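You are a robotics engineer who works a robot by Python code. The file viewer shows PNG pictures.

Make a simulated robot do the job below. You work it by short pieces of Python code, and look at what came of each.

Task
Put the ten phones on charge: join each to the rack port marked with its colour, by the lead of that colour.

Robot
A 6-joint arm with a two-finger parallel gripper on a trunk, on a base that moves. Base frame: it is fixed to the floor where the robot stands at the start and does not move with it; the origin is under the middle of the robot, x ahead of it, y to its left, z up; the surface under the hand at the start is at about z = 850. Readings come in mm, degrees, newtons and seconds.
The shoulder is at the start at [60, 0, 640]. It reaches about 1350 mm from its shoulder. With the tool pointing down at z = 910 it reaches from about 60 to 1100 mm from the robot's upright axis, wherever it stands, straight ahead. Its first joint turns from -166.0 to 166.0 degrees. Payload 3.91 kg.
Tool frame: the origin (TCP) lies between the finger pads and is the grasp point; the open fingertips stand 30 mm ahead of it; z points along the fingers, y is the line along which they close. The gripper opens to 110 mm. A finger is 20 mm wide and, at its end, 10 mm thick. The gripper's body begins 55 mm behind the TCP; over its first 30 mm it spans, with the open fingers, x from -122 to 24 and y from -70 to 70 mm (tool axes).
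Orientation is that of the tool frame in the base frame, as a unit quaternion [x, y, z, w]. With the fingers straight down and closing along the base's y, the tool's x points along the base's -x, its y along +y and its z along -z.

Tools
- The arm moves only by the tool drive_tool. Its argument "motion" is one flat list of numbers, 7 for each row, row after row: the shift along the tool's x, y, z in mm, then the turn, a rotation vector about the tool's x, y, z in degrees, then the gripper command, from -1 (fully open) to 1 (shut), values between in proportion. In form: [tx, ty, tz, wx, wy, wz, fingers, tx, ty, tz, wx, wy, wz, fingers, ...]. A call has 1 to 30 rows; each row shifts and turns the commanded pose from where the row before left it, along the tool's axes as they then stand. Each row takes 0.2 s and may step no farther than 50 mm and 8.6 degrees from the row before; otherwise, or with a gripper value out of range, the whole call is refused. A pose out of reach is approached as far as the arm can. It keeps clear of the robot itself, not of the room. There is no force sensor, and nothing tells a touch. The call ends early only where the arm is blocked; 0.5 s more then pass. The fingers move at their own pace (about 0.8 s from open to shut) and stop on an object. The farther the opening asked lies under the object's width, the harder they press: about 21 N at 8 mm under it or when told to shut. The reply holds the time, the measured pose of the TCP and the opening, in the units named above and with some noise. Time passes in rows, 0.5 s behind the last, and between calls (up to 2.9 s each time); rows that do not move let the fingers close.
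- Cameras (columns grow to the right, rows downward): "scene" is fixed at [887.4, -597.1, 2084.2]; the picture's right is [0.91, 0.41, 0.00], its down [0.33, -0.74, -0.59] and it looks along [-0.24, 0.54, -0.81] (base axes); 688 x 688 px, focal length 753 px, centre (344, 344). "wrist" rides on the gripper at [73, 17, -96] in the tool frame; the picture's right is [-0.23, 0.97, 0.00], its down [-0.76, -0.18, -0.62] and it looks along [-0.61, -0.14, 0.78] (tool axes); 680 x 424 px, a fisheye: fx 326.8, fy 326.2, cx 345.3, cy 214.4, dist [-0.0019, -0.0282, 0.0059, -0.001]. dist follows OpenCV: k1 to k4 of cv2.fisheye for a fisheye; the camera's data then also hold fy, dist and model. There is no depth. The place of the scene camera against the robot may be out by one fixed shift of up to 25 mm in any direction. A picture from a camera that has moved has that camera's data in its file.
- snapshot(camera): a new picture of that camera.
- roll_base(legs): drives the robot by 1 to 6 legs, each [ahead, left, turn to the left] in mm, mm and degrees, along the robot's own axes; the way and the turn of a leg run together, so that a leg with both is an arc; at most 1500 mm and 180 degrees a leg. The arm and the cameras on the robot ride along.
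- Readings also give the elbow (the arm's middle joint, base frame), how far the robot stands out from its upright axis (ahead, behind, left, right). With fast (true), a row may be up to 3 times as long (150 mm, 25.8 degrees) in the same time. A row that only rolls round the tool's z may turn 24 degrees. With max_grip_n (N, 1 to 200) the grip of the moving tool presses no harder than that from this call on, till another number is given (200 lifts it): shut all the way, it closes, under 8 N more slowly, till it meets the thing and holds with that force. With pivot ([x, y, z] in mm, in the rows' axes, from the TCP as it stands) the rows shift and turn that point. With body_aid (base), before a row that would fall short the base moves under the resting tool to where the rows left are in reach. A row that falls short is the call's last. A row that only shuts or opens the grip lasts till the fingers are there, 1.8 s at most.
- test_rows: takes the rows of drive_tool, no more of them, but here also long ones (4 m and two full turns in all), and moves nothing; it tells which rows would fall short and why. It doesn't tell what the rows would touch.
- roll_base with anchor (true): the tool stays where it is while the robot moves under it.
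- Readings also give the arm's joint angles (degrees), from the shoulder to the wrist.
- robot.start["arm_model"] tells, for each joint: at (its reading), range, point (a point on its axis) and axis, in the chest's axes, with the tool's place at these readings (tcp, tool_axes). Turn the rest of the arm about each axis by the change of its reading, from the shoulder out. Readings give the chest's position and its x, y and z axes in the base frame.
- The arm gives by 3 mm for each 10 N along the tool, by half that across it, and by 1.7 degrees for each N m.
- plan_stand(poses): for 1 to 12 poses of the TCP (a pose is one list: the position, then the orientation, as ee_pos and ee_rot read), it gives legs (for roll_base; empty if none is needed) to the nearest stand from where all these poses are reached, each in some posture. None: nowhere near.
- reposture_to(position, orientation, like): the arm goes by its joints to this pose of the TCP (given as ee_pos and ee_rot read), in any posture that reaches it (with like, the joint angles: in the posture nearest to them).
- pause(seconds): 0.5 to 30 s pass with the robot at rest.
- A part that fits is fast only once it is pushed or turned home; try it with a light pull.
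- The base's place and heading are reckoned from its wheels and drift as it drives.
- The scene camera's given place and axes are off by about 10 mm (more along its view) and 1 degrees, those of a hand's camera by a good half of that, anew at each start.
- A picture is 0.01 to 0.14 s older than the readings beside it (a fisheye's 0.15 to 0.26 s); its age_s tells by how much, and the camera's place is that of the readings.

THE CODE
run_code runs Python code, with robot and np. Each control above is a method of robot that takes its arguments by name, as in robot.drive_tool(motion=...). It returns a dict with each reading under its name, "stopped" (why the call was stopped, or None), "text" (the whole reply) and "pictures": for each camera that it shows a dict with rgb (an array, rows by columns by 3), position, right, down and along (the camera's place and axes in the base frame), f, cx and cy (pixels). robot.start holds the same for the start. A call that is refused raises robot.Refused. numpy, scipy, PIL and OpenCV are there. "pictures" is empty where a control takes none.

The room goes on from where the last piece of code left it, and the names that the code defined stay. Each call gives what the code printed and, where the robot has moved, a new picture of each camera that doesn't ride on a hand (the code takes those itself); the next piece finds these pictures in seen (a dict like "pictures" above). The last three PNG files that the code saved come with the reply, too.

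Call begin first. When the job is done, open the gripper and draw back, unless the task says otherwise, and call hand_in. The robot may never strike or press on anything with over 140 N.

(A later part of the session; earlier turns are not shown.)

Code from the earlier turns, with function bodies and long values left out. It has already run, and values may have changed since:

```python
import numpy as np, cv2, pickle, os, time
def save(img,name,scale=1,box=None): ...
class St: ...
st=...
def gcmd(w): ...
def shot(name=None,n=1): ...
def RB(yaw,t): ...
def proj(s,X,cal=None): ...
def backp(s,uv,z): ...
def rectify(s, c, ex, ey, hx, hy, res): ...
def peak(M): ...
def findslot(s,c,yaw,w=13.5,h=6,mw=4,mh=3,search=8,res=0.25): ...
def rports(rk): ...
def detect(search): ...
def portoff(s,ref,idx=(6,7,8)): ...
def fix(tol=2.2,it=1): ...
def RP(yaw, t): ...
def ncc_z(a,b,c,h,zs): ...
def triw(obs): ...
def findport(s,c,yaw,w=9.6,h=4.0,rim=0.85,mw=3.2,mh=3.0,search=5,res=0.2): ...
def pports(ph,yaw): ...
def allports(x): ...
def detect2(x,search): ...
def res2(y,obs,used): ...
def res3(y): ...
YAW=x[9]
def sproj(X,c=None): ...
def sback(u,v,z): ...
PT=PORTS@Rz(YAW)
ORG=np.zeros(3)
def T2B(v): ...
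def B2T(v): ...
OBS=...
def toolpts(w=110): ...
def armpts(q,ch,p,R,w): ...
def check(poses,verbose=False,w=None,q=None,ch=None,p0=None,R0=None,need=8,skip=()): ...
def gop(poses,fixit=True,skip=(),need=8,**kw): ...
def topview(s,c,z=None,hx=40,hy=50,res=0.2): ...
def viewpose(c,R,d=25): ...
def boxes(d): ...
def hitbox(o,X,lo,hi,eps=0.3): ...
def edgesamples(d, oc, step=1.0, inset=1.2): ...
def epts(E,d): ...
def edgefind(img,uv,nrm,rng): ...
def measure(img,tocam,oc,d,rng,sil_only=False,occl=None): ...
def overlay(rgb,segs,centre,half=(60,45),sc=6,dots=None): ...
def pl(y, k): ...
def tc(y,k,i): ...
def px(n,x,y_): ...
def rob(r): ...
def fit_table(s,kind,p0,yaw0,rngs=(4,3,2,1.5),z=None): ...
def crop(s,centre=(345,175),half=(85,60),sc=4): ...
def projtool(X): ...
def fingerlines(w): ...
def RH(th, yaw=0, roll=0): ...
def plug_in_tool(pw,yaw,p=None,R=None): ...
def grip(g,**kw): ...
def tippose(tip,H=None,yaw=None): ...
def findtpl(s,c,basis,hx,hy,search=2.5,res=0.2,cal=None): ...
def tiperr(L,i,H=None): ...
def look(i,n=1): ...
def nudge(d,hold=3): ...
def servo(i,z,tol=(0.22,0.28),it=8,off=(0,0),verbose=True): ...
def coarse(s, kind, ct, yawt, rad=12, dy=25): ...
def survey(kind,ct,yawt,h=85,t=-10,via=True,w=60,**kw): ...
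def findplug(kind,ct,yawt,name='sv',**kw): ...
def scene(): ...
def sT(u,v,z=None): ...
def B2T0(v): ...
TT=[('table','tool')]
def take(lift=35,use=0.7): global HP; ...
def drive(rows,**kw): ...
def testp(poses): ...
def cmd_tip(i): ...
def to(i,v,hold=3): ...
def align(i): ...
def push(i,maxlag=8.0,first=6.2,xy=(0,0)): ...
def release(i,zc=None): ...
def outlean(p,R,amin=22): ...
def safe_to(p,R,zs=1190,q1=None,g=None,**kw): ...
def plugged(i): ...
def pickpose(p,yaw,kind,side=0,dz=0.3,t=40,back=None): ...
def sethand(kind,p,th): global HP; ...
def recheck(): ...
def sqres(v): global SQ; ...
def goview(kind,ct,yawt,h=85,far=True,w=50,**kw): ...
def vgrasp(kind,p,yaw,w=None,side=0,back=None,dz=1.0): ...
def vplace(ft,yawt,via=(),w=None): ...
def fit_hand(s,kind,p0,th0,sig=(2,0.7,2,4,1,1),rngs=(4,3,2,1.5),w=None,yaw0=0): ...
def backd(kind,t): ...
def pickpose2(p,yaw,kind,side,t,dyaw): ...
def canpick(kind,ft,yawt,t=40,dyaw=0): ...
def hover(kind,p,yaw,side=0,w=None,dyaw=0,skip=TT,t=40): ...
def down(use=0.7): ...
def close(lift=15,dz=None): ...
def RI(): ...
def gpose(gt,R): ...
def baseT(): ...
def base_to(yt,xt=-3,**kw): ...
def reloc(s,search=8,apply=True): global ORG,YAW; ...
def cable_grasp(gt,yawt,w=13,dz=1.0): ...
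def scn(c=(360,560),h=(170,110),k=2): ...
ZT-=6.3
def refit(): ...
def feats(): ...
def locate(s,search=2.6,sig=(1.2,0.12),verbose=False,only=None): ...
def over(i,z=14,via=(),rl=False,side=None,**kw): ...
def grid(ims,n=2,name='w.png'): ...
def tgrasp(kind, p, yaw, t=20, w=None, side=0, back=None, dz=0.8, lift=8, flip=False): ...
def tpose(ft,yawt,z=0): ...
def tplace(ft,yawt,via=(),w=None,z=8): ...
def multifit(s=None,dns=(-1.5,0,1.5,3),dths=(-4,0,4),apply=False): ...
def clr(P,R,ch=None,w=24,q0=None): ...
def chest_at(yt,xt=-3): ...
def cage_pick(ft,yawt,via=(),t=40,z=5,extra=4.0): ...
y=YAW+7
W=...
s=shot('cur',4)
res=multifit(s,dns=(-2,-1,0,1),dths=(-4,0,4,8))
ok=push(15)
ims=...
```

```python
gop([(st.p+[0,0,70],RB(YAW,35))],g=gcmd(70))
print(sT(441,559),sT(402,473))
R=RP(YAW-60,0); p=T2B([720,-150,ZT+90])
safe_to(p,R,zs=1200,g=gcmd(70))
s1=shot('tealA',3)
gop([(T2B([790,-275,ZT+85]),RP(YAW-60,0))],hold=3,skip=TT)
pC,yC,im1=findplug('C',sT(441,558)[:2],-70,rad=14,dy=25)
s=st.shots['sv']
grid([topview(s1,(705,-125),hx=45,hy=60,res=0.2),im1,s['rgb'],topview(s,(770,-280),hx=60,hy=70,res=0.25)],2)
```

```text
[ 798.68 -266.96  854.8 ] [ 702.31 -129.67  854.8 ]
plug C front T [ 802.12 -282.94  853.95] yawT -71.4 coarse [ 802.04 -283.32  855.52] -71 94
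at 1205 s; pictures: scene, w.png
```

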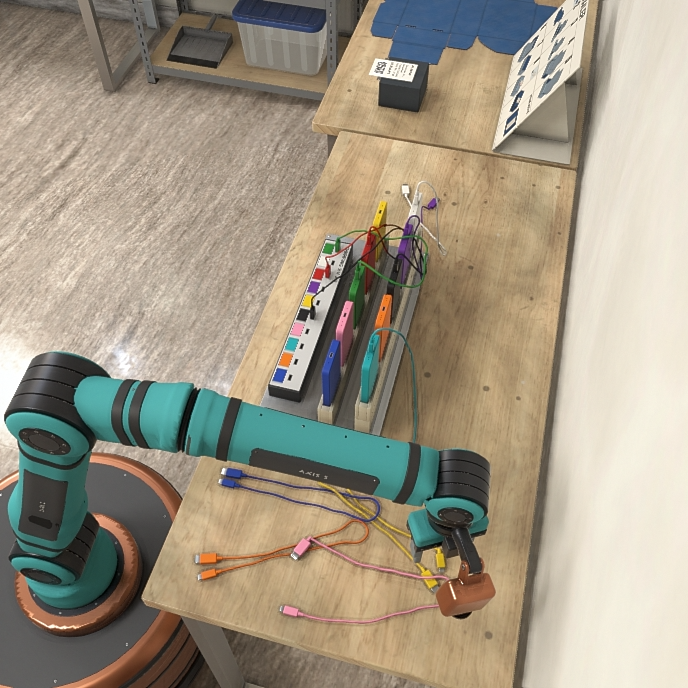

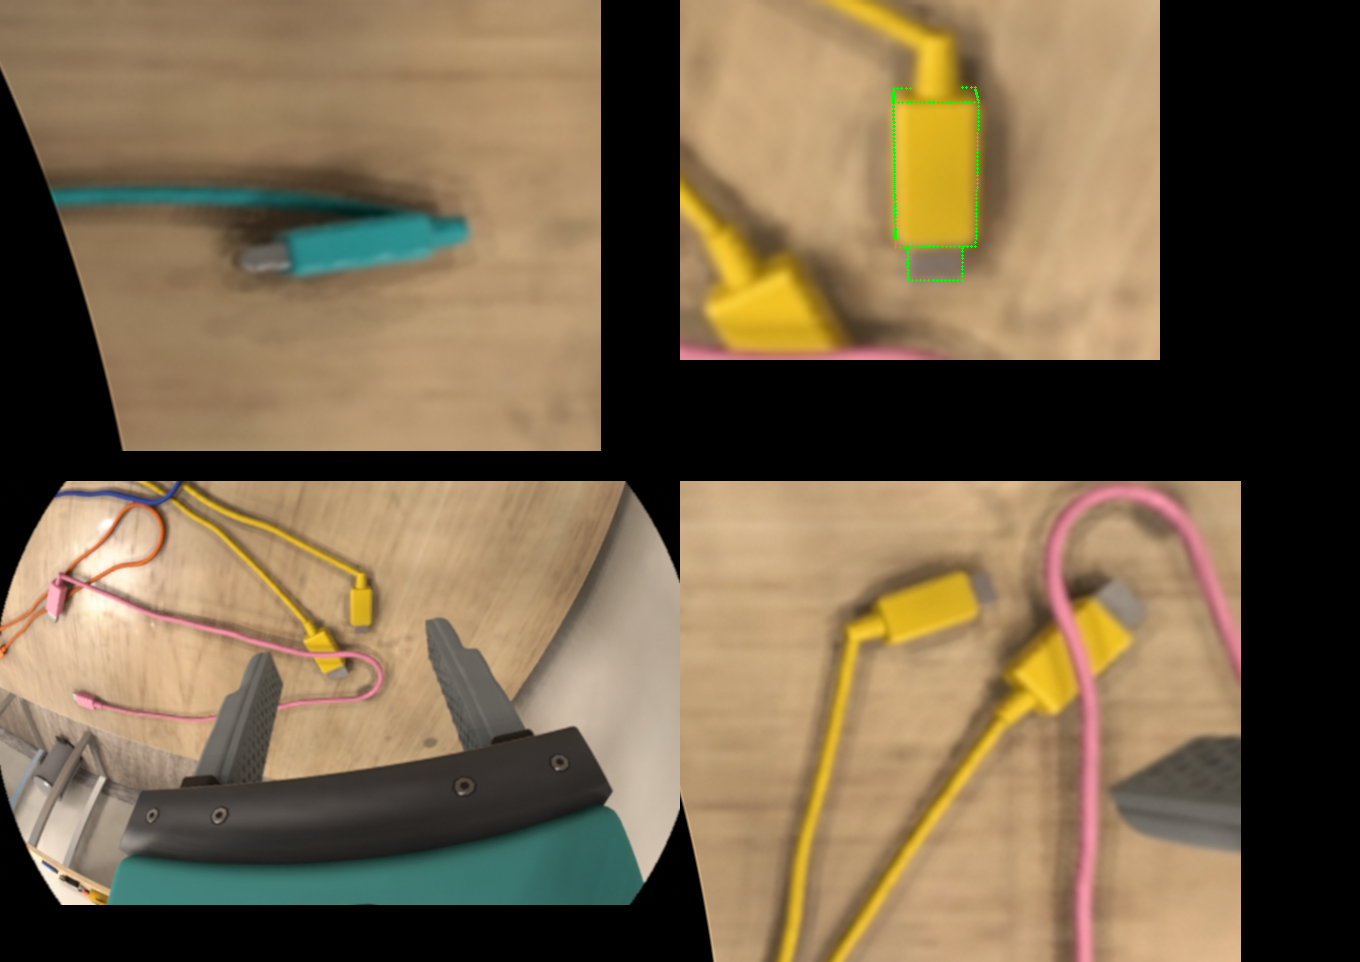

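```python
for t in (40,36):
  for dy in (0,15,25):
    P,R=pickpose2(pC,yC,'C',0,t,dy); print(t,dy,clr(P,R)[:2])
s=st.shots['sv']; save(scn((360,510),(110,70),5),'b.png')
```

```text
40 0 (array([-27.  ,  15.38,  96.54, -42.48,  72.43, 103.5 ]), (('table', np.str_('cam')), 33.3))
40 15 (array([-26.51,  11.95, 101.19, -44.39,  61.7 ,  93.13]), (('table', np.str_('cam')), 33.3))
40 25 (array([-25.7 ,   9.82, 103.97, -44.56,  54.3 ,  85.31]), (('table', np.str_('cam')), 33.3))
36 0 (array([-26.02,  15.15,  95.81, -38.3 ,  71.72, 100.86]), (('table', np.str_('cam')), 42.2))
36 15 (array([-25.53,  12.03, 100.03, -39.48,  61.81,  89.4 ]), (('table', np.str_('cam')), 42.2))
36 25 (array([-24.76,  10.1 , 102.55, -39.07,  55.06,  80.79]), (('table', np.str_('cam')), 42.2))
at 1205 s; pictures: b.png
```

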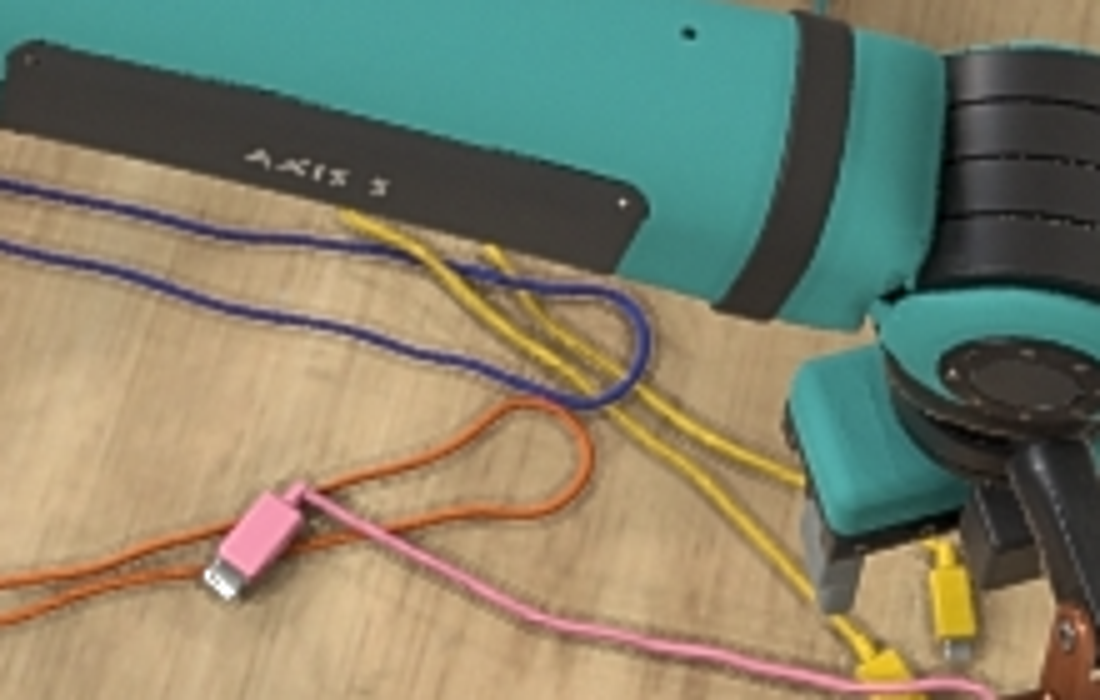

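```python
a=hover('C',pC,yC); b=down(); c=close(dz=float(np.clip(st.pick['gap']+0.3,2.0,3.0))); res=multifit(dns=(-1,0,1.5),dths=(-2,2))
grid([a,b,c,res[0]['im']],2)
```

```text
hover: plug seen off by [-0.09 -0.41 -0.6 ] yaw -0.8 read [-0.17 -0.27  1.19] [-26.9, 14.5, 0.0, 96.2, -42.3, 72.9, 102.6]
before closing: gap 3.5 [ 0.03 -0.15 -0.87  1.65  1.   -0.17]
opening 11.7 11.7 a 15.8 in hand [-0.02 -0.25  0.73  1.22  0.11 -0.04]
21.5 p [-4.47 -0.13 36.61] th 48.9 a 15.2 n 4.5 [0.03 0.04]
19.9 p [-4.6  -0.28 36.86] th 51.1 a 15.7 n 3.8 [ 0.05 -0.08]
19.5 p [-4.62 -0.27 36.84] th 51.4 a 15.7 n 3.8 [0.07 0.02]
18.8 p [-4.69 -0.27 36.95] th 51.6 a 15.8 n 3.7 [0.07 0.04]
18.8 p [-4.73 -0.31 37.11] th 51.2 a 15.9 n 3.7 [ 0.11 -0.03]
at 1212 s; pictures: scene, w.png
```

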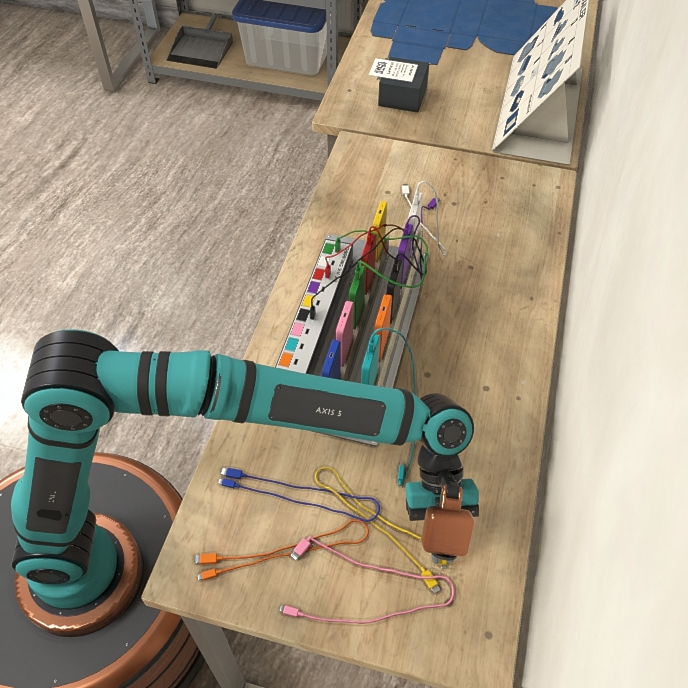

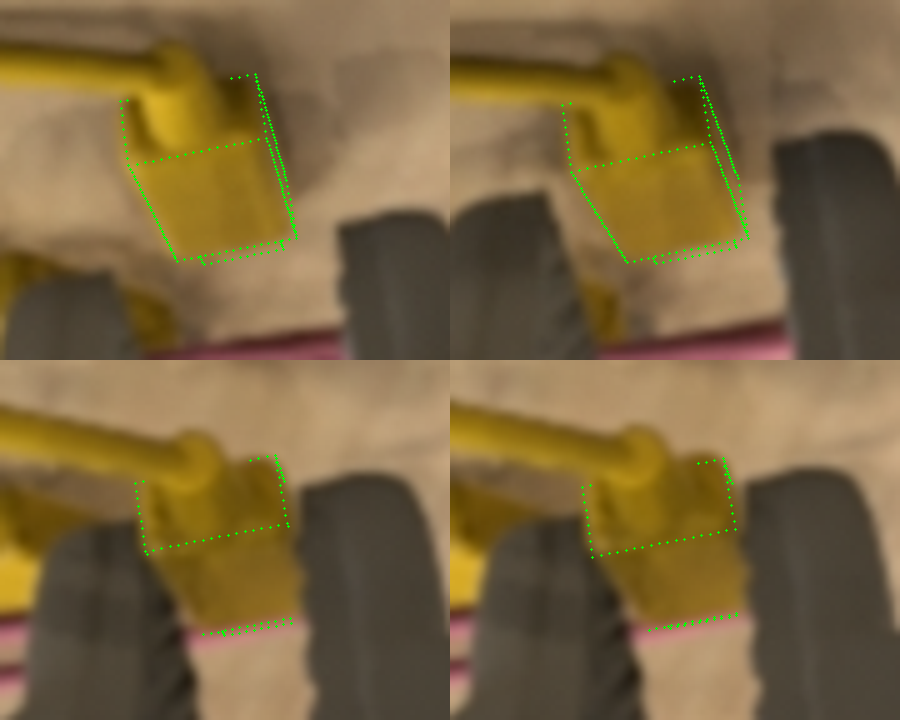

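```python
sethand('C',res[1]['p'],51.0)
gop([gpose([825,-240,880],RP(YAW-40,38)),gpose([850,-170,895],RP(YAW+0,38)),gpose([850,-120,920],RP(YAW+12,38))],skip=TT,step=14,hold=3)
a=scn((370,490),(130,110),3)
y=YAW+8
gop([gpose([800,-120,1020],RP(y,42)),gpose([720,-150,1150],RP(y,55))],step=16,hold=3)
b=scn((370,490),(130,110),3)
grid([a,b],2)
```

```text
at 1220 s; pictures: scene, w.png
```

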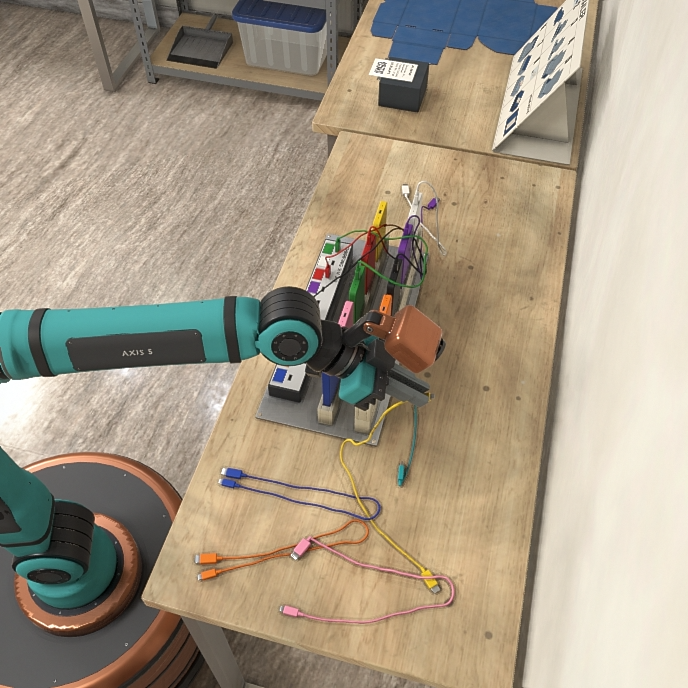

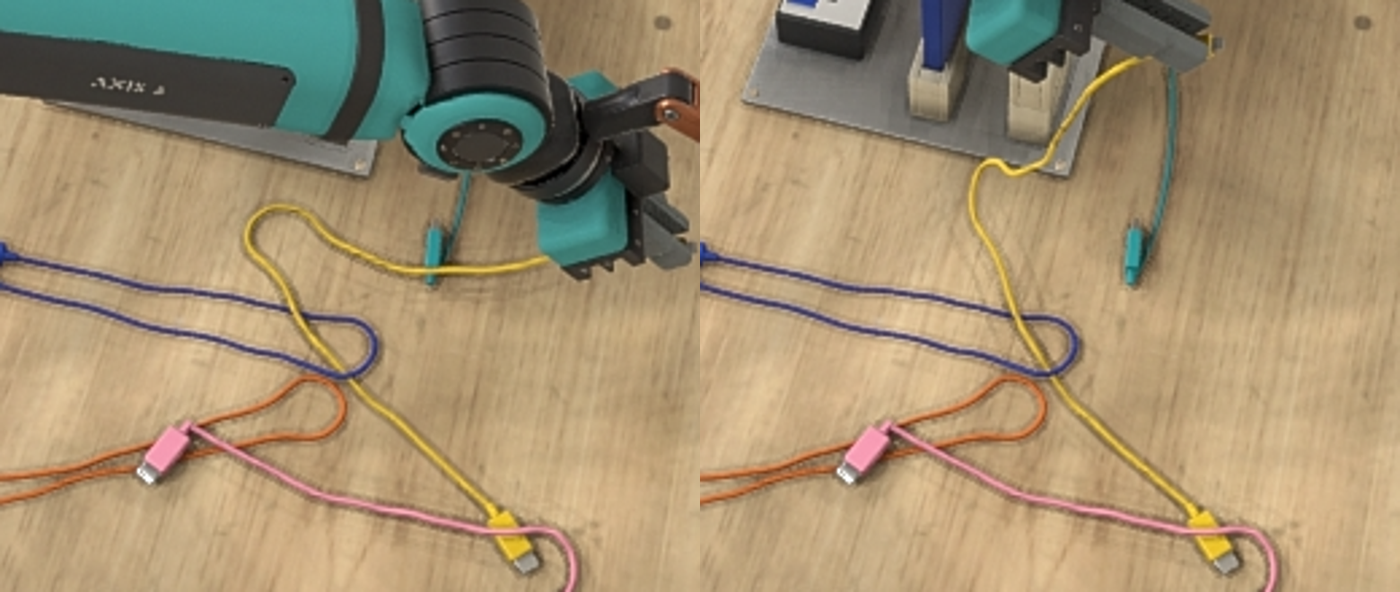

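```python
ims=[]
gop([gpose([690,-200,1270],RP(y,72)),gpose([695,-225,1340],RP(y,82))],step=14,hold=3); ims.append(scn((370,500),(130,110),2))
for g in ([700,-230,1390],[705,-230,1430],[705,-225,1490]):
    gop([gpose(g,RP(y,84))],step=9,hold=4); ims.append(scn((370,500),(130,110),2))
grid(ims,2)
```

```text
at 1232 s; pictures: scene, w.png
```

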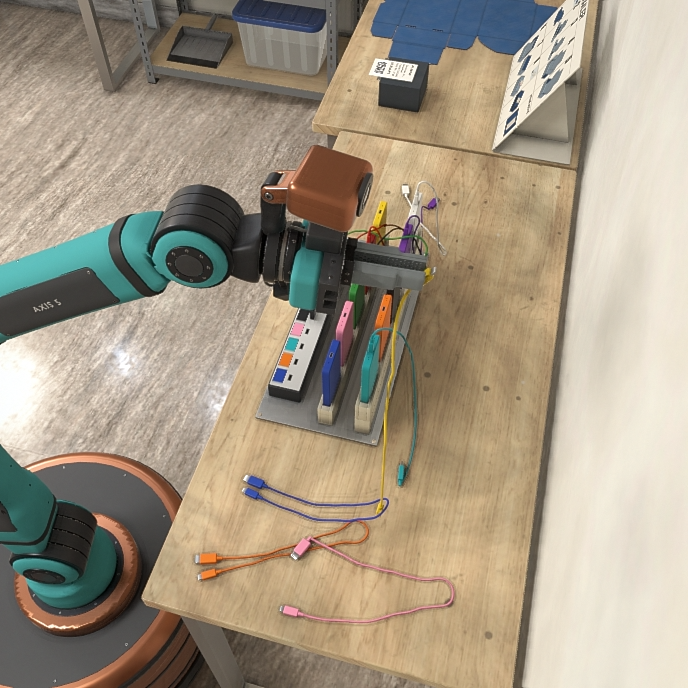

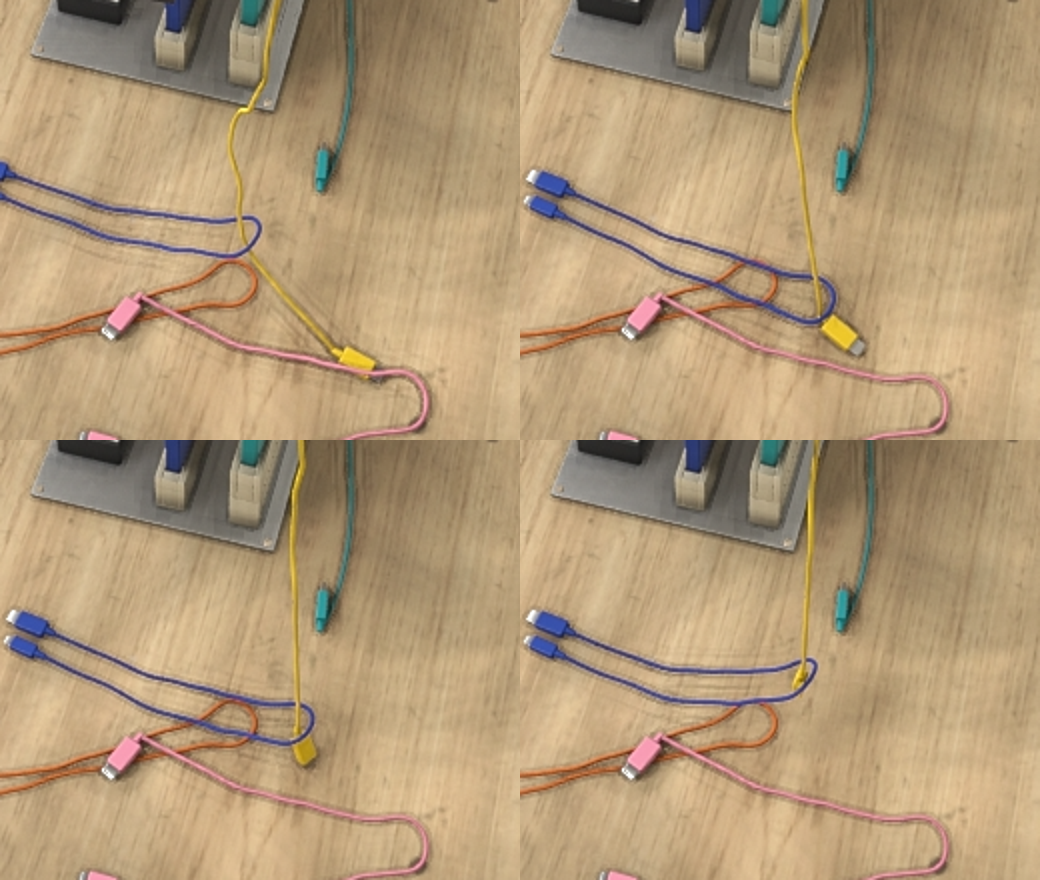

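```python
ims=[]
for g in ([660,-225,1490],[630,-220,1495],[630,-215,1530]):
    gop([gpose(g,RP(y,84))],step=10,hold=5); ims.append(scn((340,490),(130,90),2))
grid(ims,2)
```

```text
at 1241 s; pictures: scene, w.png
```

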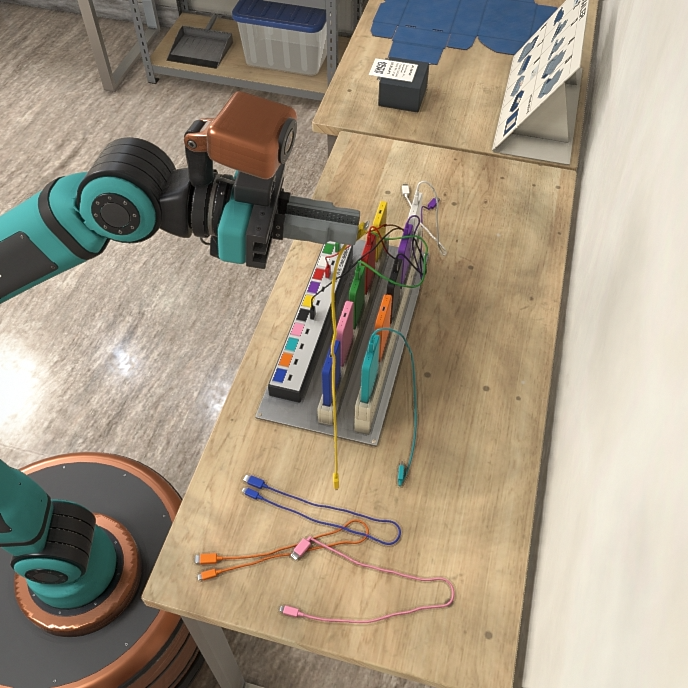

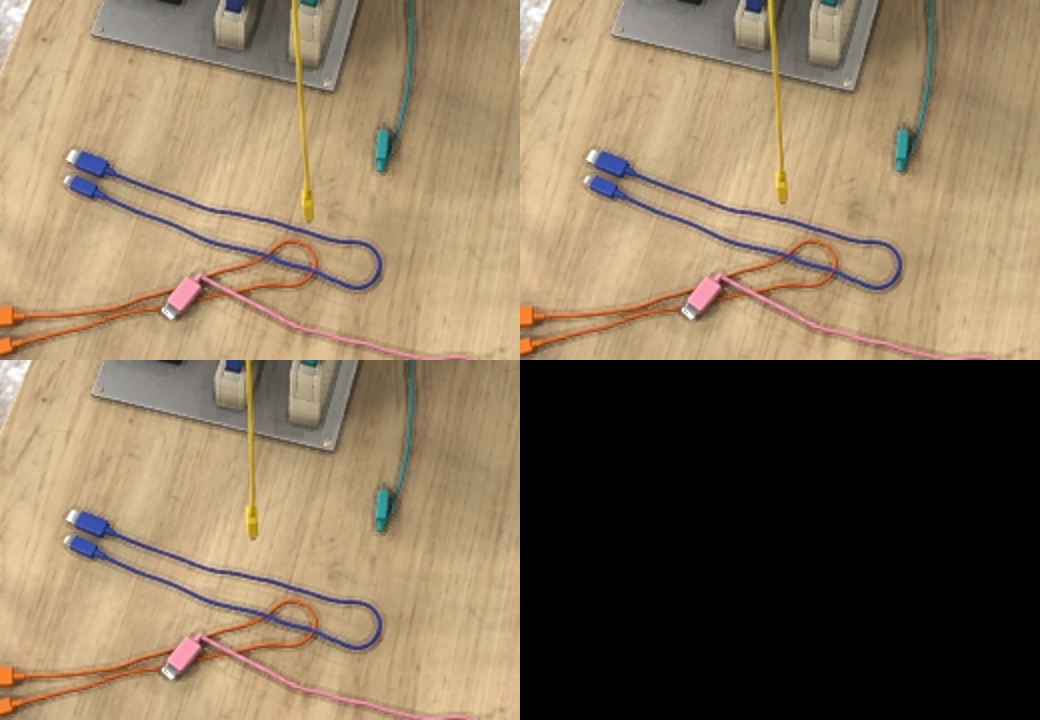

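```python
OBS['plug14']=(list(PT[14]+[-5,-8,0]),list(PT[14]+[5,8,36]))
for yb in(90,250):
  ch=chest_at(yb)
  for ft in((680,680),(720,640),(760,620),(800,580),(760,700),(450,640)):
    y0=np.degrees(np.arctan2(ft[1]-360,ft[0]-542))
    out=[]
    for t in(40,):
      for dy in (-25,0,20):
        P,R=pickpose2(T2B([ft[0],ft[1],0]),YAW+y0,'A',0,t,dy); q,k,c=clr(P,R,ch); out.append('%d/%d:%s-%s %.0f j6 %.0f j7 %.0f|'%(t,dy,k[0][0],k[0][1],c,q[4],q[5]))
    print(yb,ft,round(y0),' '.join(out))
del OBS['plug14']
print(sT(405,189),sT(433,203))
```

```text
90 (680, 680) 67 40/-25:table-cam 33 j6 27 j7 4| 40/0:table-cam 33 j6 35 j7 -49| 40/20:plug14-fore 24 j6 49 j7 -73|
90 (720, 640) 58 40/-25:table-cam 33 j6 28 j7 17| 40/0:plug14-fore 24 j6 32 j7 -39| 40/20:far-fore -5 j6 45 j7 -67|
90 (760, 620) 50 40/-25:table-cam 33 j6 30 j7 27| 40/0:far-fore 12 j6 31 j7 -29| 40/20:far-fore -18 j6 42 j7 -61|
90 (800, 580) 40 40/-25:table-cam 33 j6 33 j7 39| 40/0:far-fore -11 j6 29 j7 -16| 40/20:far-fore -36 j6 38 j7 -52|
90 (760, 700) 57 40/-25:table-cam 33 j6 31 j7 19| 40/0:table-cam 33 j6 34 j7 -34| 40/20:far-fore 19 j6 46 j7 -63|
90 (450, 640) 108 40/-25:table-cam 33 j6 37 j7 -63| 40/0:table-cam 33 j6 56 j7 -89| 40/20:table-cam 33 j6 70 j7 -104|
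250 (680, 680) 67 40/-25:table-cam 33 j6 26 j7 -19| 40/0:table-cam 33 j6 40 j7 -65| 40/20:table-cam 33 j6 54 j7 -85|
250 (720, 640) 58 40/-25:table-cam 33 j6 25 j7 -6| 40/0:table-cam 33 j6 36 j7 -58| 40/20:far-fore 16 j6 51 j7 -80|
250 (760, 620) 50 40/-25:table-cam 33 j6 26 j7 7| 40/0:table-cam 33 j6 33 j7 -49| 40/20:far-fore 2 j6 47 j7 -75|
250 (800, 580) 40 40/-25:table-cam 33 j6 27 j7 21| 40/0:far-fore 10 j6 30 j7 -38| 40/20:far-fore -19 j6 43 j7 -68|
250 (760, 700) 57 40/-25:table-cam 33 j6 27 j7 1| 40/0:table-cam 33 j6 36 j7 -52| 40/20:table-cam 33 j6 50 j7 -76|
250 (450, 640) 108 40/-25:table-cam 33 j6 46 j7 -77| 40/0:table-cam 33 j6 64 j7 -100| 40/20:table-cam 33 j6 76 j7 -114|
[549.44 599.32 854.8 ] [622.74 569.42 854.8 ]
at 1241 s; pictures: none, as the robot has not moved
```

```python
W=[gpose([740,-215,1520],RP(YAW+8,86)),gpose([845,-180,1490],RP(YAW+10,88))]
print(testp(W)); gop(W,step=12,hold=8)
base_to(-100)
a=scn((430,380),(130,170),2)
grid([a],1)
```

```text
every row is in reach
base now (array([  -3.43, -103.9 ]), np.float64(-9.888509321000905))
at 1253 s; pictures: scene, w.png
```

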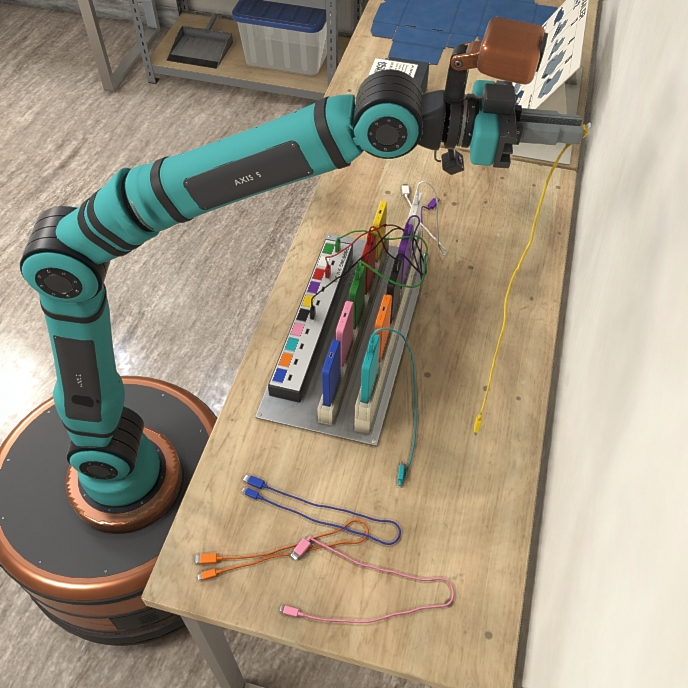

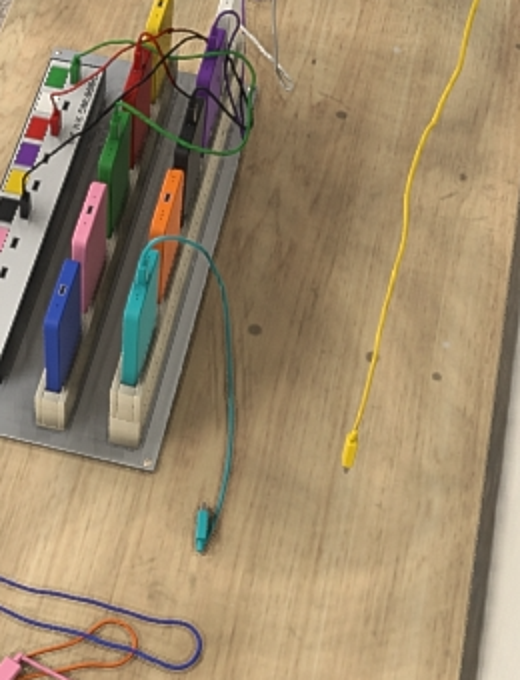

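```python
base_to(90); drive([[0,0,0,0,0,0,st.g]]*8)
W=[gpose([810,420,1490],RP(YAW+22,88)),gpose([730,580,1490],RP(YAW+34,88)),gpose([600,700,1490],RP(YAW+45,88)),gpose([470,740,1490],RP(YAW+54,88))]
print(testp(W)); gop(W,step=14,hold=12)
s=shot('cur'); grid([scn((400,170),(110,110),3),s['rgb']],2)
```

```text
base now (array([-2.48, 91.19]), np.float64(-9.688509321000904))
every row is in reach
at 1276 s; pictures: scene, w.png
```

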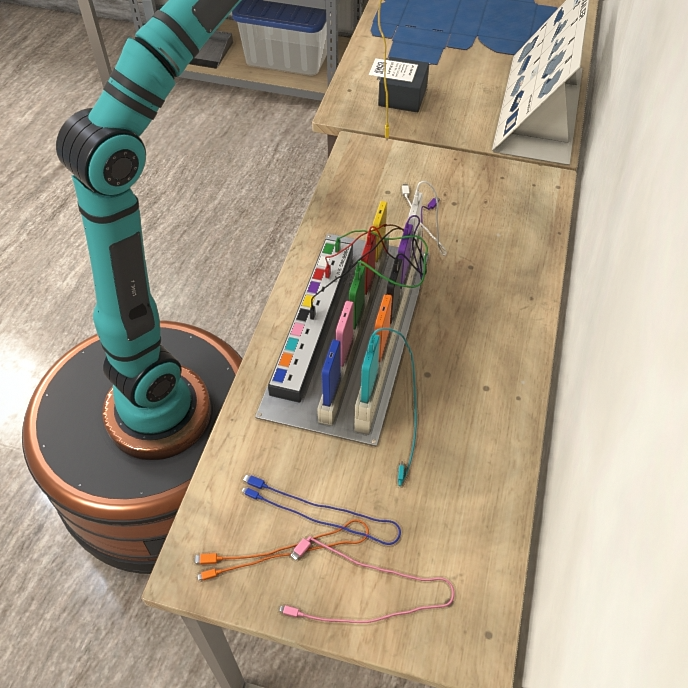

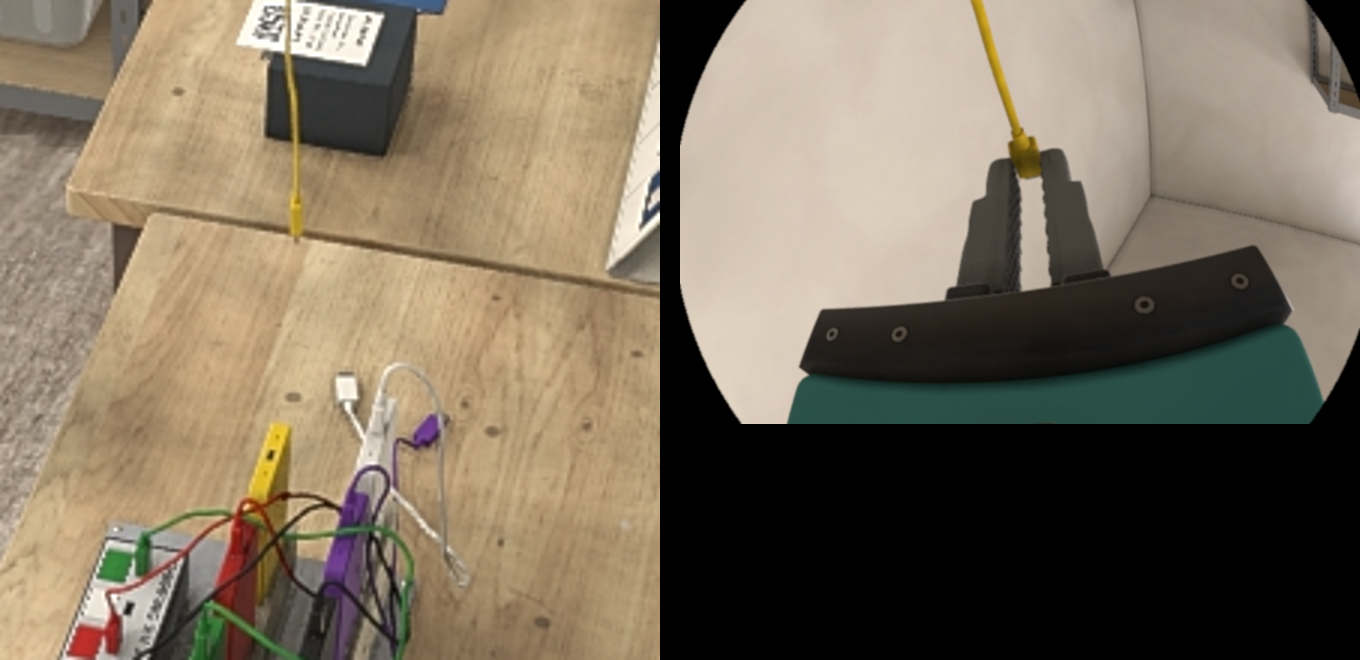

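```python
ims=[]
gop([gpose([530,745,1480],RP(YAW+54,88))],step=10,hold=6)
gop([gpose([525,740,1440],RP(YAW+54,88)),gpose([490,720,1415],RP(YAW+54,88)),gpose([440,680,1400],RP(YAW+54,86))],step=8,hold=3); ims.append(scn((390,170),(80,70),4))
gop([gpose([420,600,1385],RP(YAW+54,82)),gpose([430,530,1350],RP(YAW+50,78))],step=10,hold=3); ims.append(scn((390,170),(80,70),4))
grid(ims,2)
```

```text
at 1293 s; pictures: scene, w.png
```

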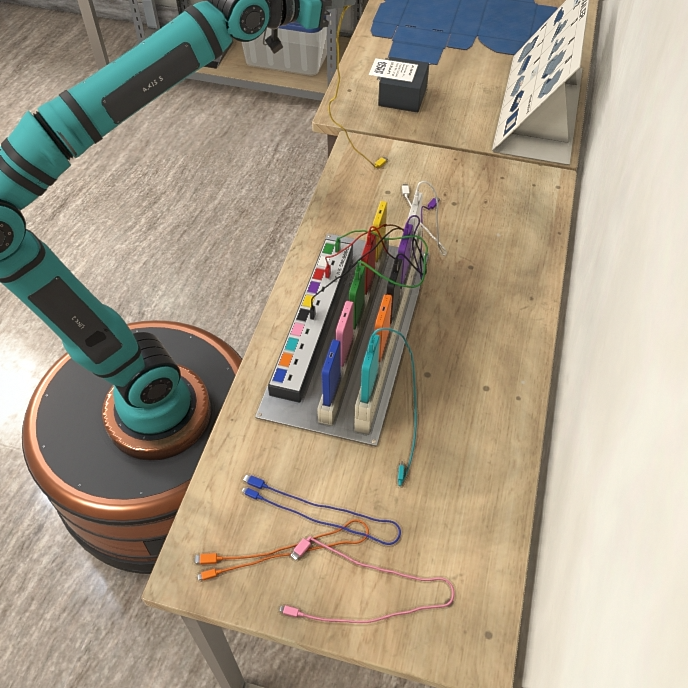

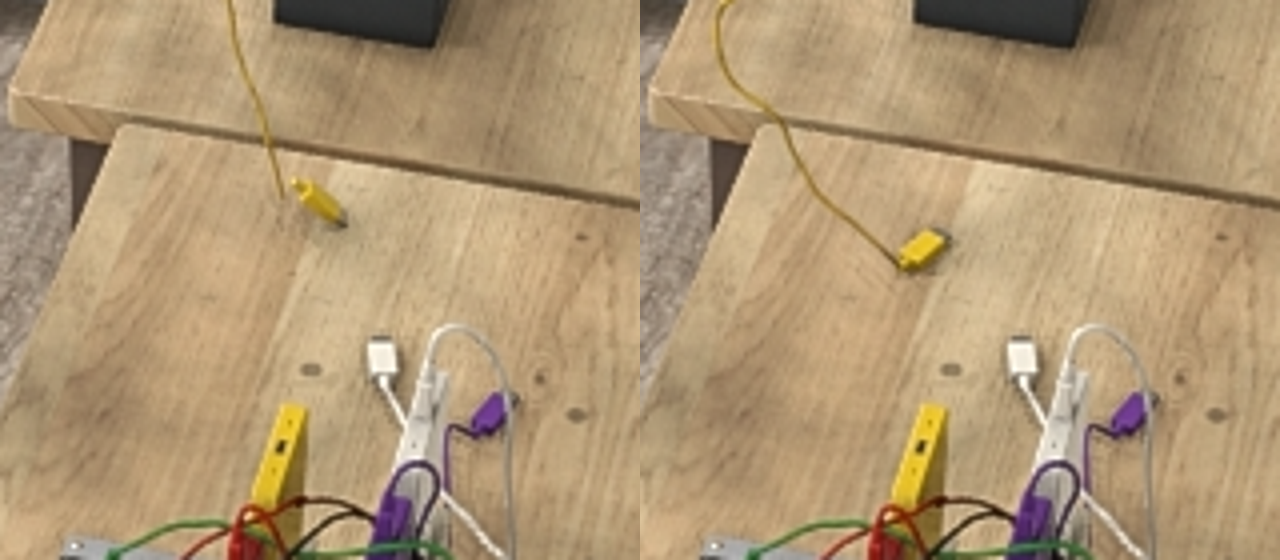

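```python
W=[gpose([450,510,1290],RP(YAW+50,45)),gpose([470,490,1220],RP(YAW+70,10)),gpose([480,460,1180],RP(YAW+130,0)),gpose([490,410,1140],RB(YAW-15,25)),gpose([490,350,1100],RI())]
print(testp(W)); gop(W,step=22,hold=4)
s=shot('cur',3); L=reloc(s); print(YAW,ORG); locate(shot('cur',2),verbose=True)
res=multifit(s,dns=(-1,0,1),dths=(-2,0,2))
grid([s['rgb'],res[0]['im'],scn((390,210),(100,90),3)],2)
```

```text
every row is in reach
reloc shift [-2.54  5.07 -1.37 -0.03  0.01 -0.  ] marks 7 0
9.989274372118084 [-0.77 -0.79  0.  ]
[-0.13 -0.19 -1.15  0.02 -0.    0.02] {'slot2': [0.02, 0.0], 'slot5': [0.01, -0.05], 'slot6': [-0.02, 0.06], 'slot8': [-0.03, 0.08], 'sq2': [0.06, -0.16], 'port11': [-0.01, -0.06], 'port14': [0.01, -0.03], 'dots14-1': [0.07, -0.06], 'dots19-1': [-0.03, 0.13], 'dots19+1': [-0.06, -0.05]}
23.8 p [-3.75  0.36 38.17] th 47.1 a 15.6 n 3.4 [ 0.01 -0.09]
23.2 p [-3.69  0.38 38.06] th 47.2 a 15.5 n 3.4 [-0.03 -0.04]
20.6 p [-4.53  0.34 36.64] th 49.9 a 15.4 n 4.3 [-0.33  0.07]
20.4 p [-4.65  0.31 36.85] th 50.0 a 15.6 n 4.2 [-0.38  0.1 ]
20.2 p [-4.52  0.32 36.58] th 50.1 a 15.4 n 4.3 [-0.31  0.11]
at 1302 s; pictures: scene, w.png
```

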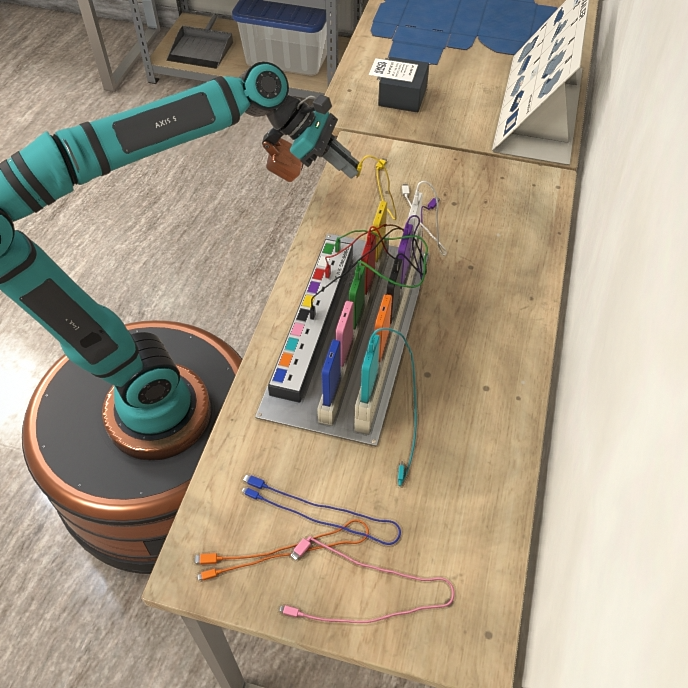

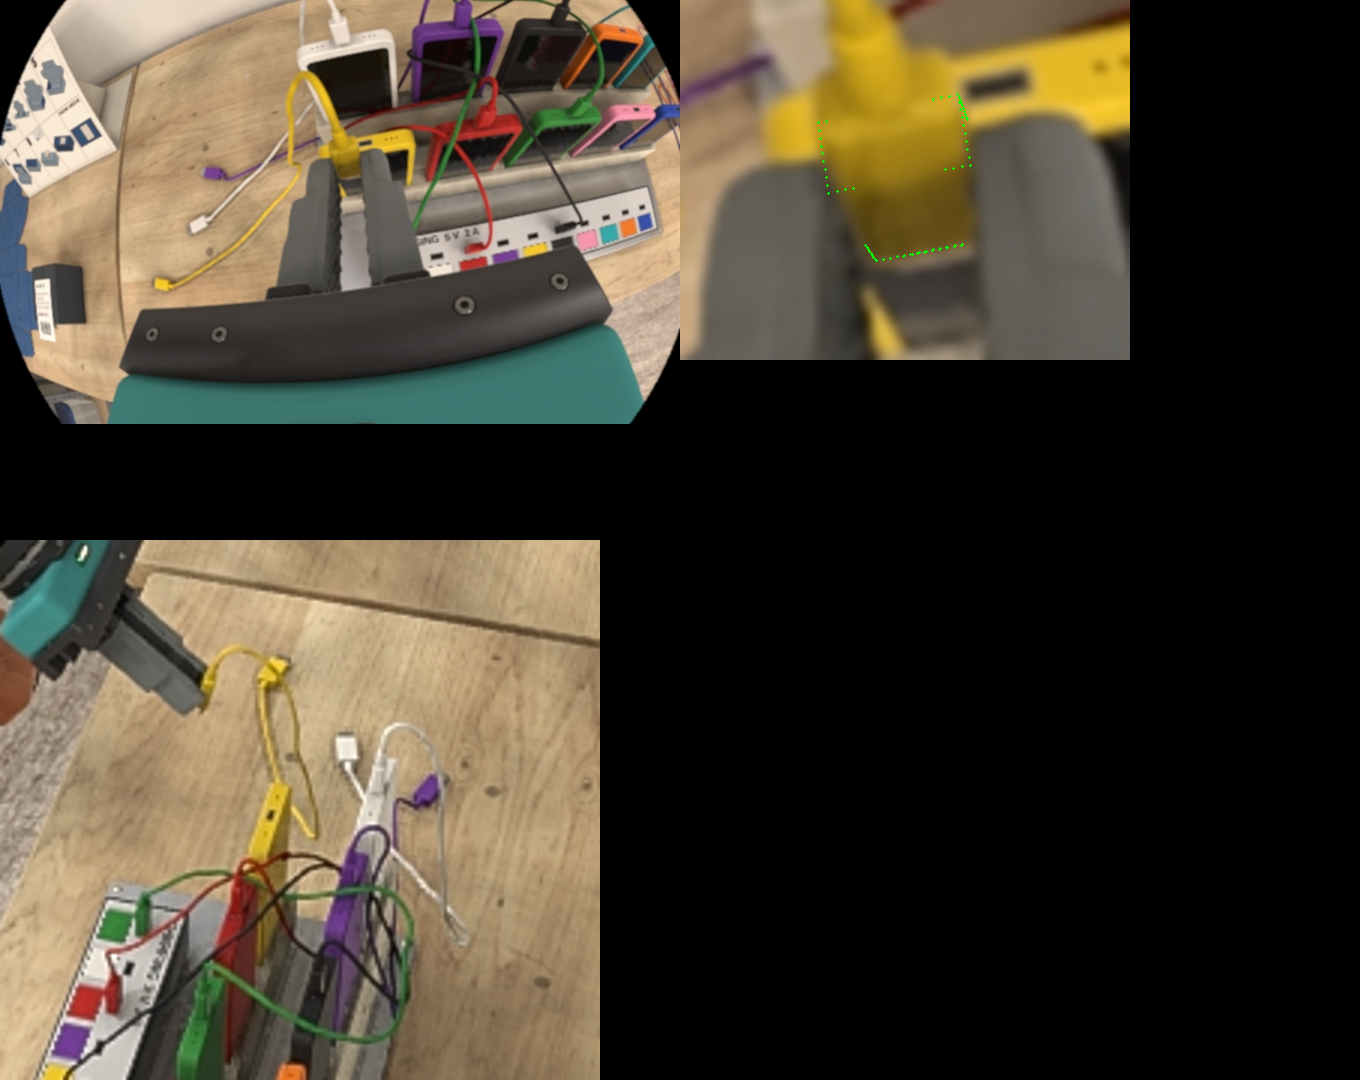

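```python
sethand('C',[-4.6,0,36.8],51.0)
ims=over(14,via=[gpose([542,346,1075],RI())]); ok=push(14); ims.append(crop(st.s,(345,170),(60,45),5))
if ok: ims+=release(14); plugged(14)
grid(ims,2)
```

```text
aligned [-0.07 -0.43  1.42] sd [0.17 0.08 0.18] marks 7 1 scatter [0.25 0.32 0.44] rot [-0.39 -0.08 -0.32]
['slot1', 'slot2', 'sq1', 'sq2', 'dots12+1', 'dots19-1', 'dots19+1']
seated 0.8:(-0.3 -0.6 0.7) -0.7:(-0.0 -0.5 -0.2) -2.2:(-0.1 -0.7 -1.2) -3.7:(-0.5 -0.5 -1.6) -5.2:(-0.3 -0.9 -2.5) -7.2:(0.2 -0.5 -3.6) -9.2:(0.0 -0.4 -6.2) -11.2:(-0.1 -0.4 -6.6) -13.2:(-0.5 -0.3 -7.4) -15.2:(-1.5 -0.4 -8.4)
at 1320 s; pictures: scene, w.png
```

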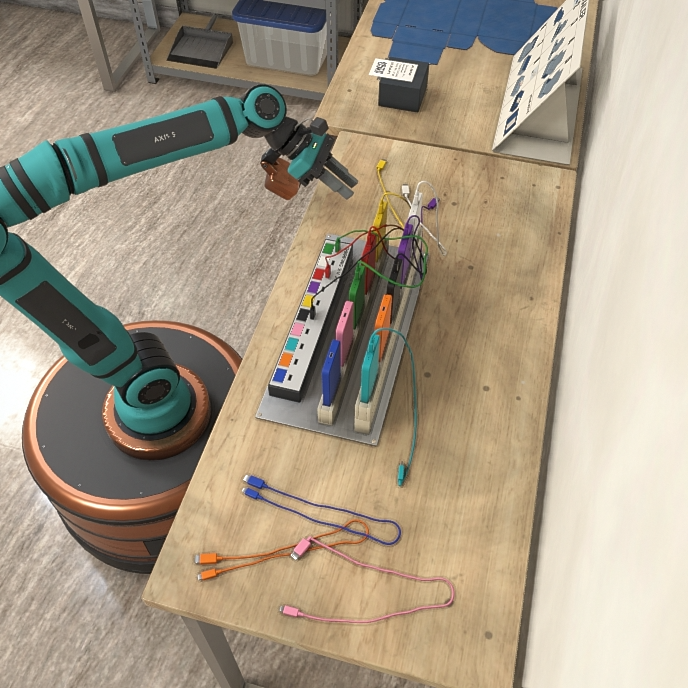

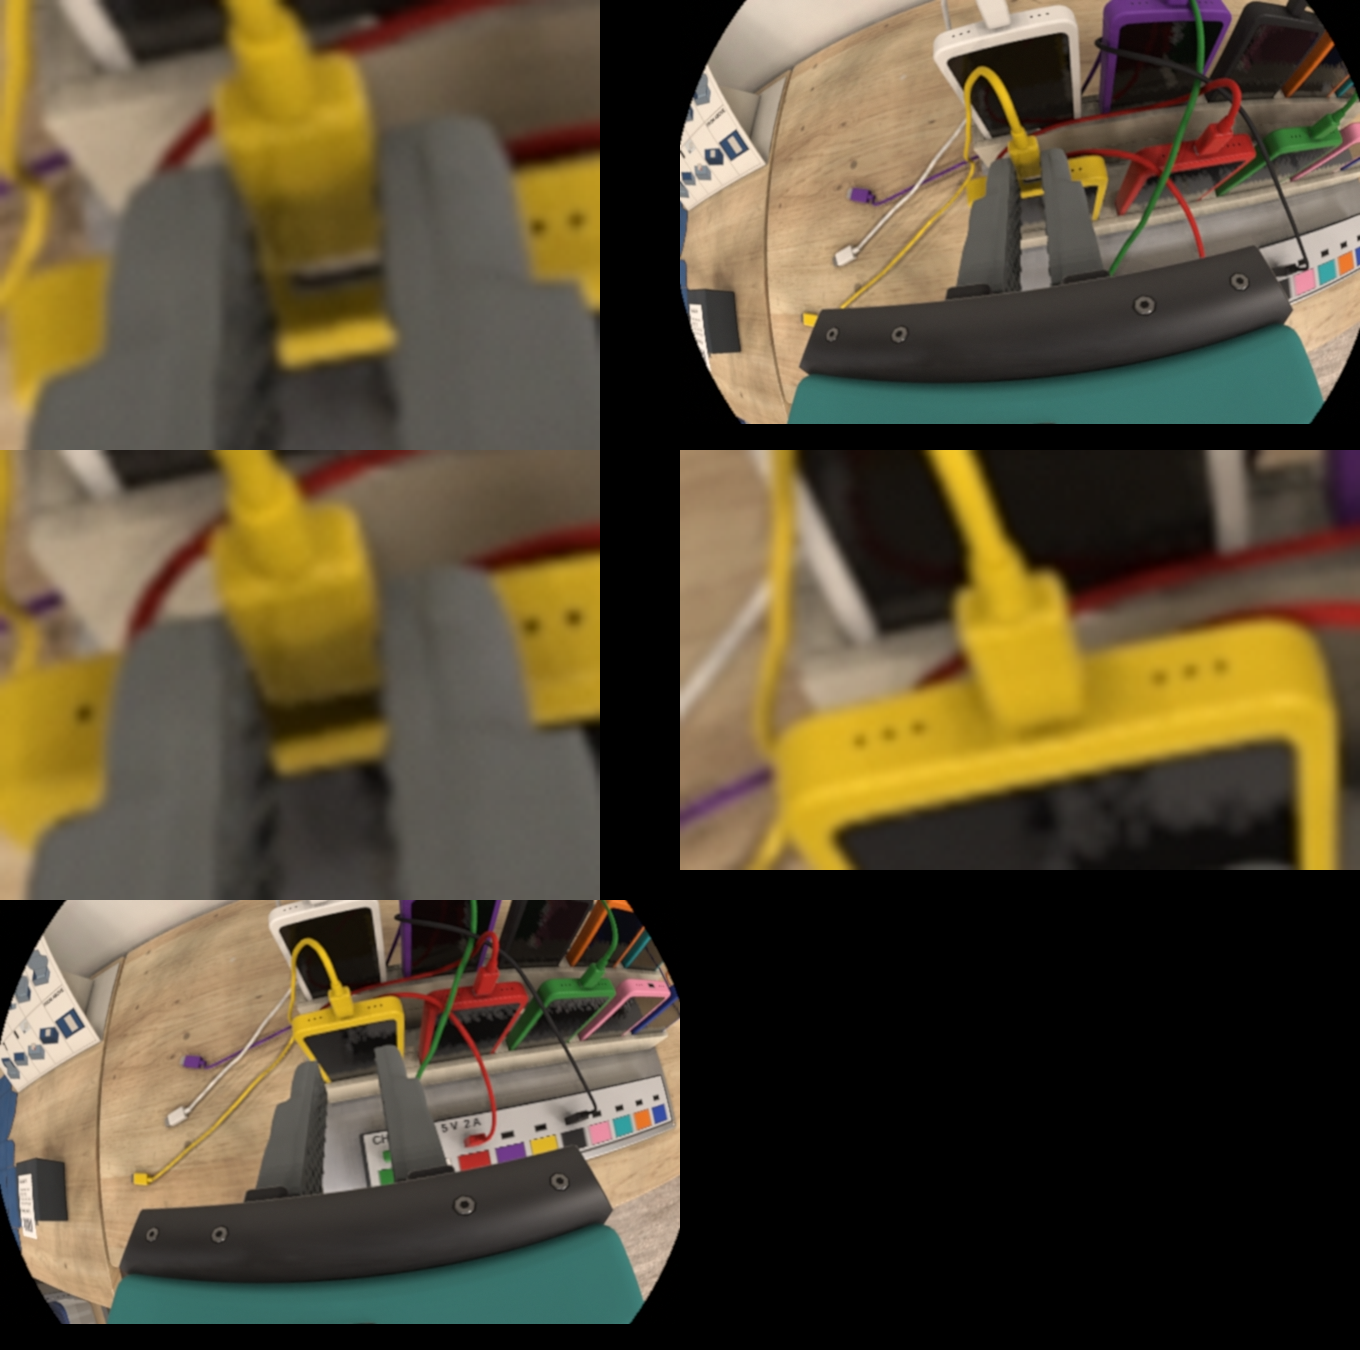

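```python
gop([(st.p+[0,0,90],RB(YAW,35))],g=gcmd(90))
R=RP(YAW+90,0); p=T2B([570,560,ZT+190])
safe_to(p,R,zs=1200,g=gcmd(100))
s=shot('left1',3)
save(topview(s,(590,510),hx=190,hy=190,res=0.4),'a.png'); save(cv2.resize(s['rgb'],None,fx=2,fy=2,interpolation=cv2.INTER_CUBIC),'b.png')
```

```text
at 1330 s; pictures: scene, a.png, b.png
```

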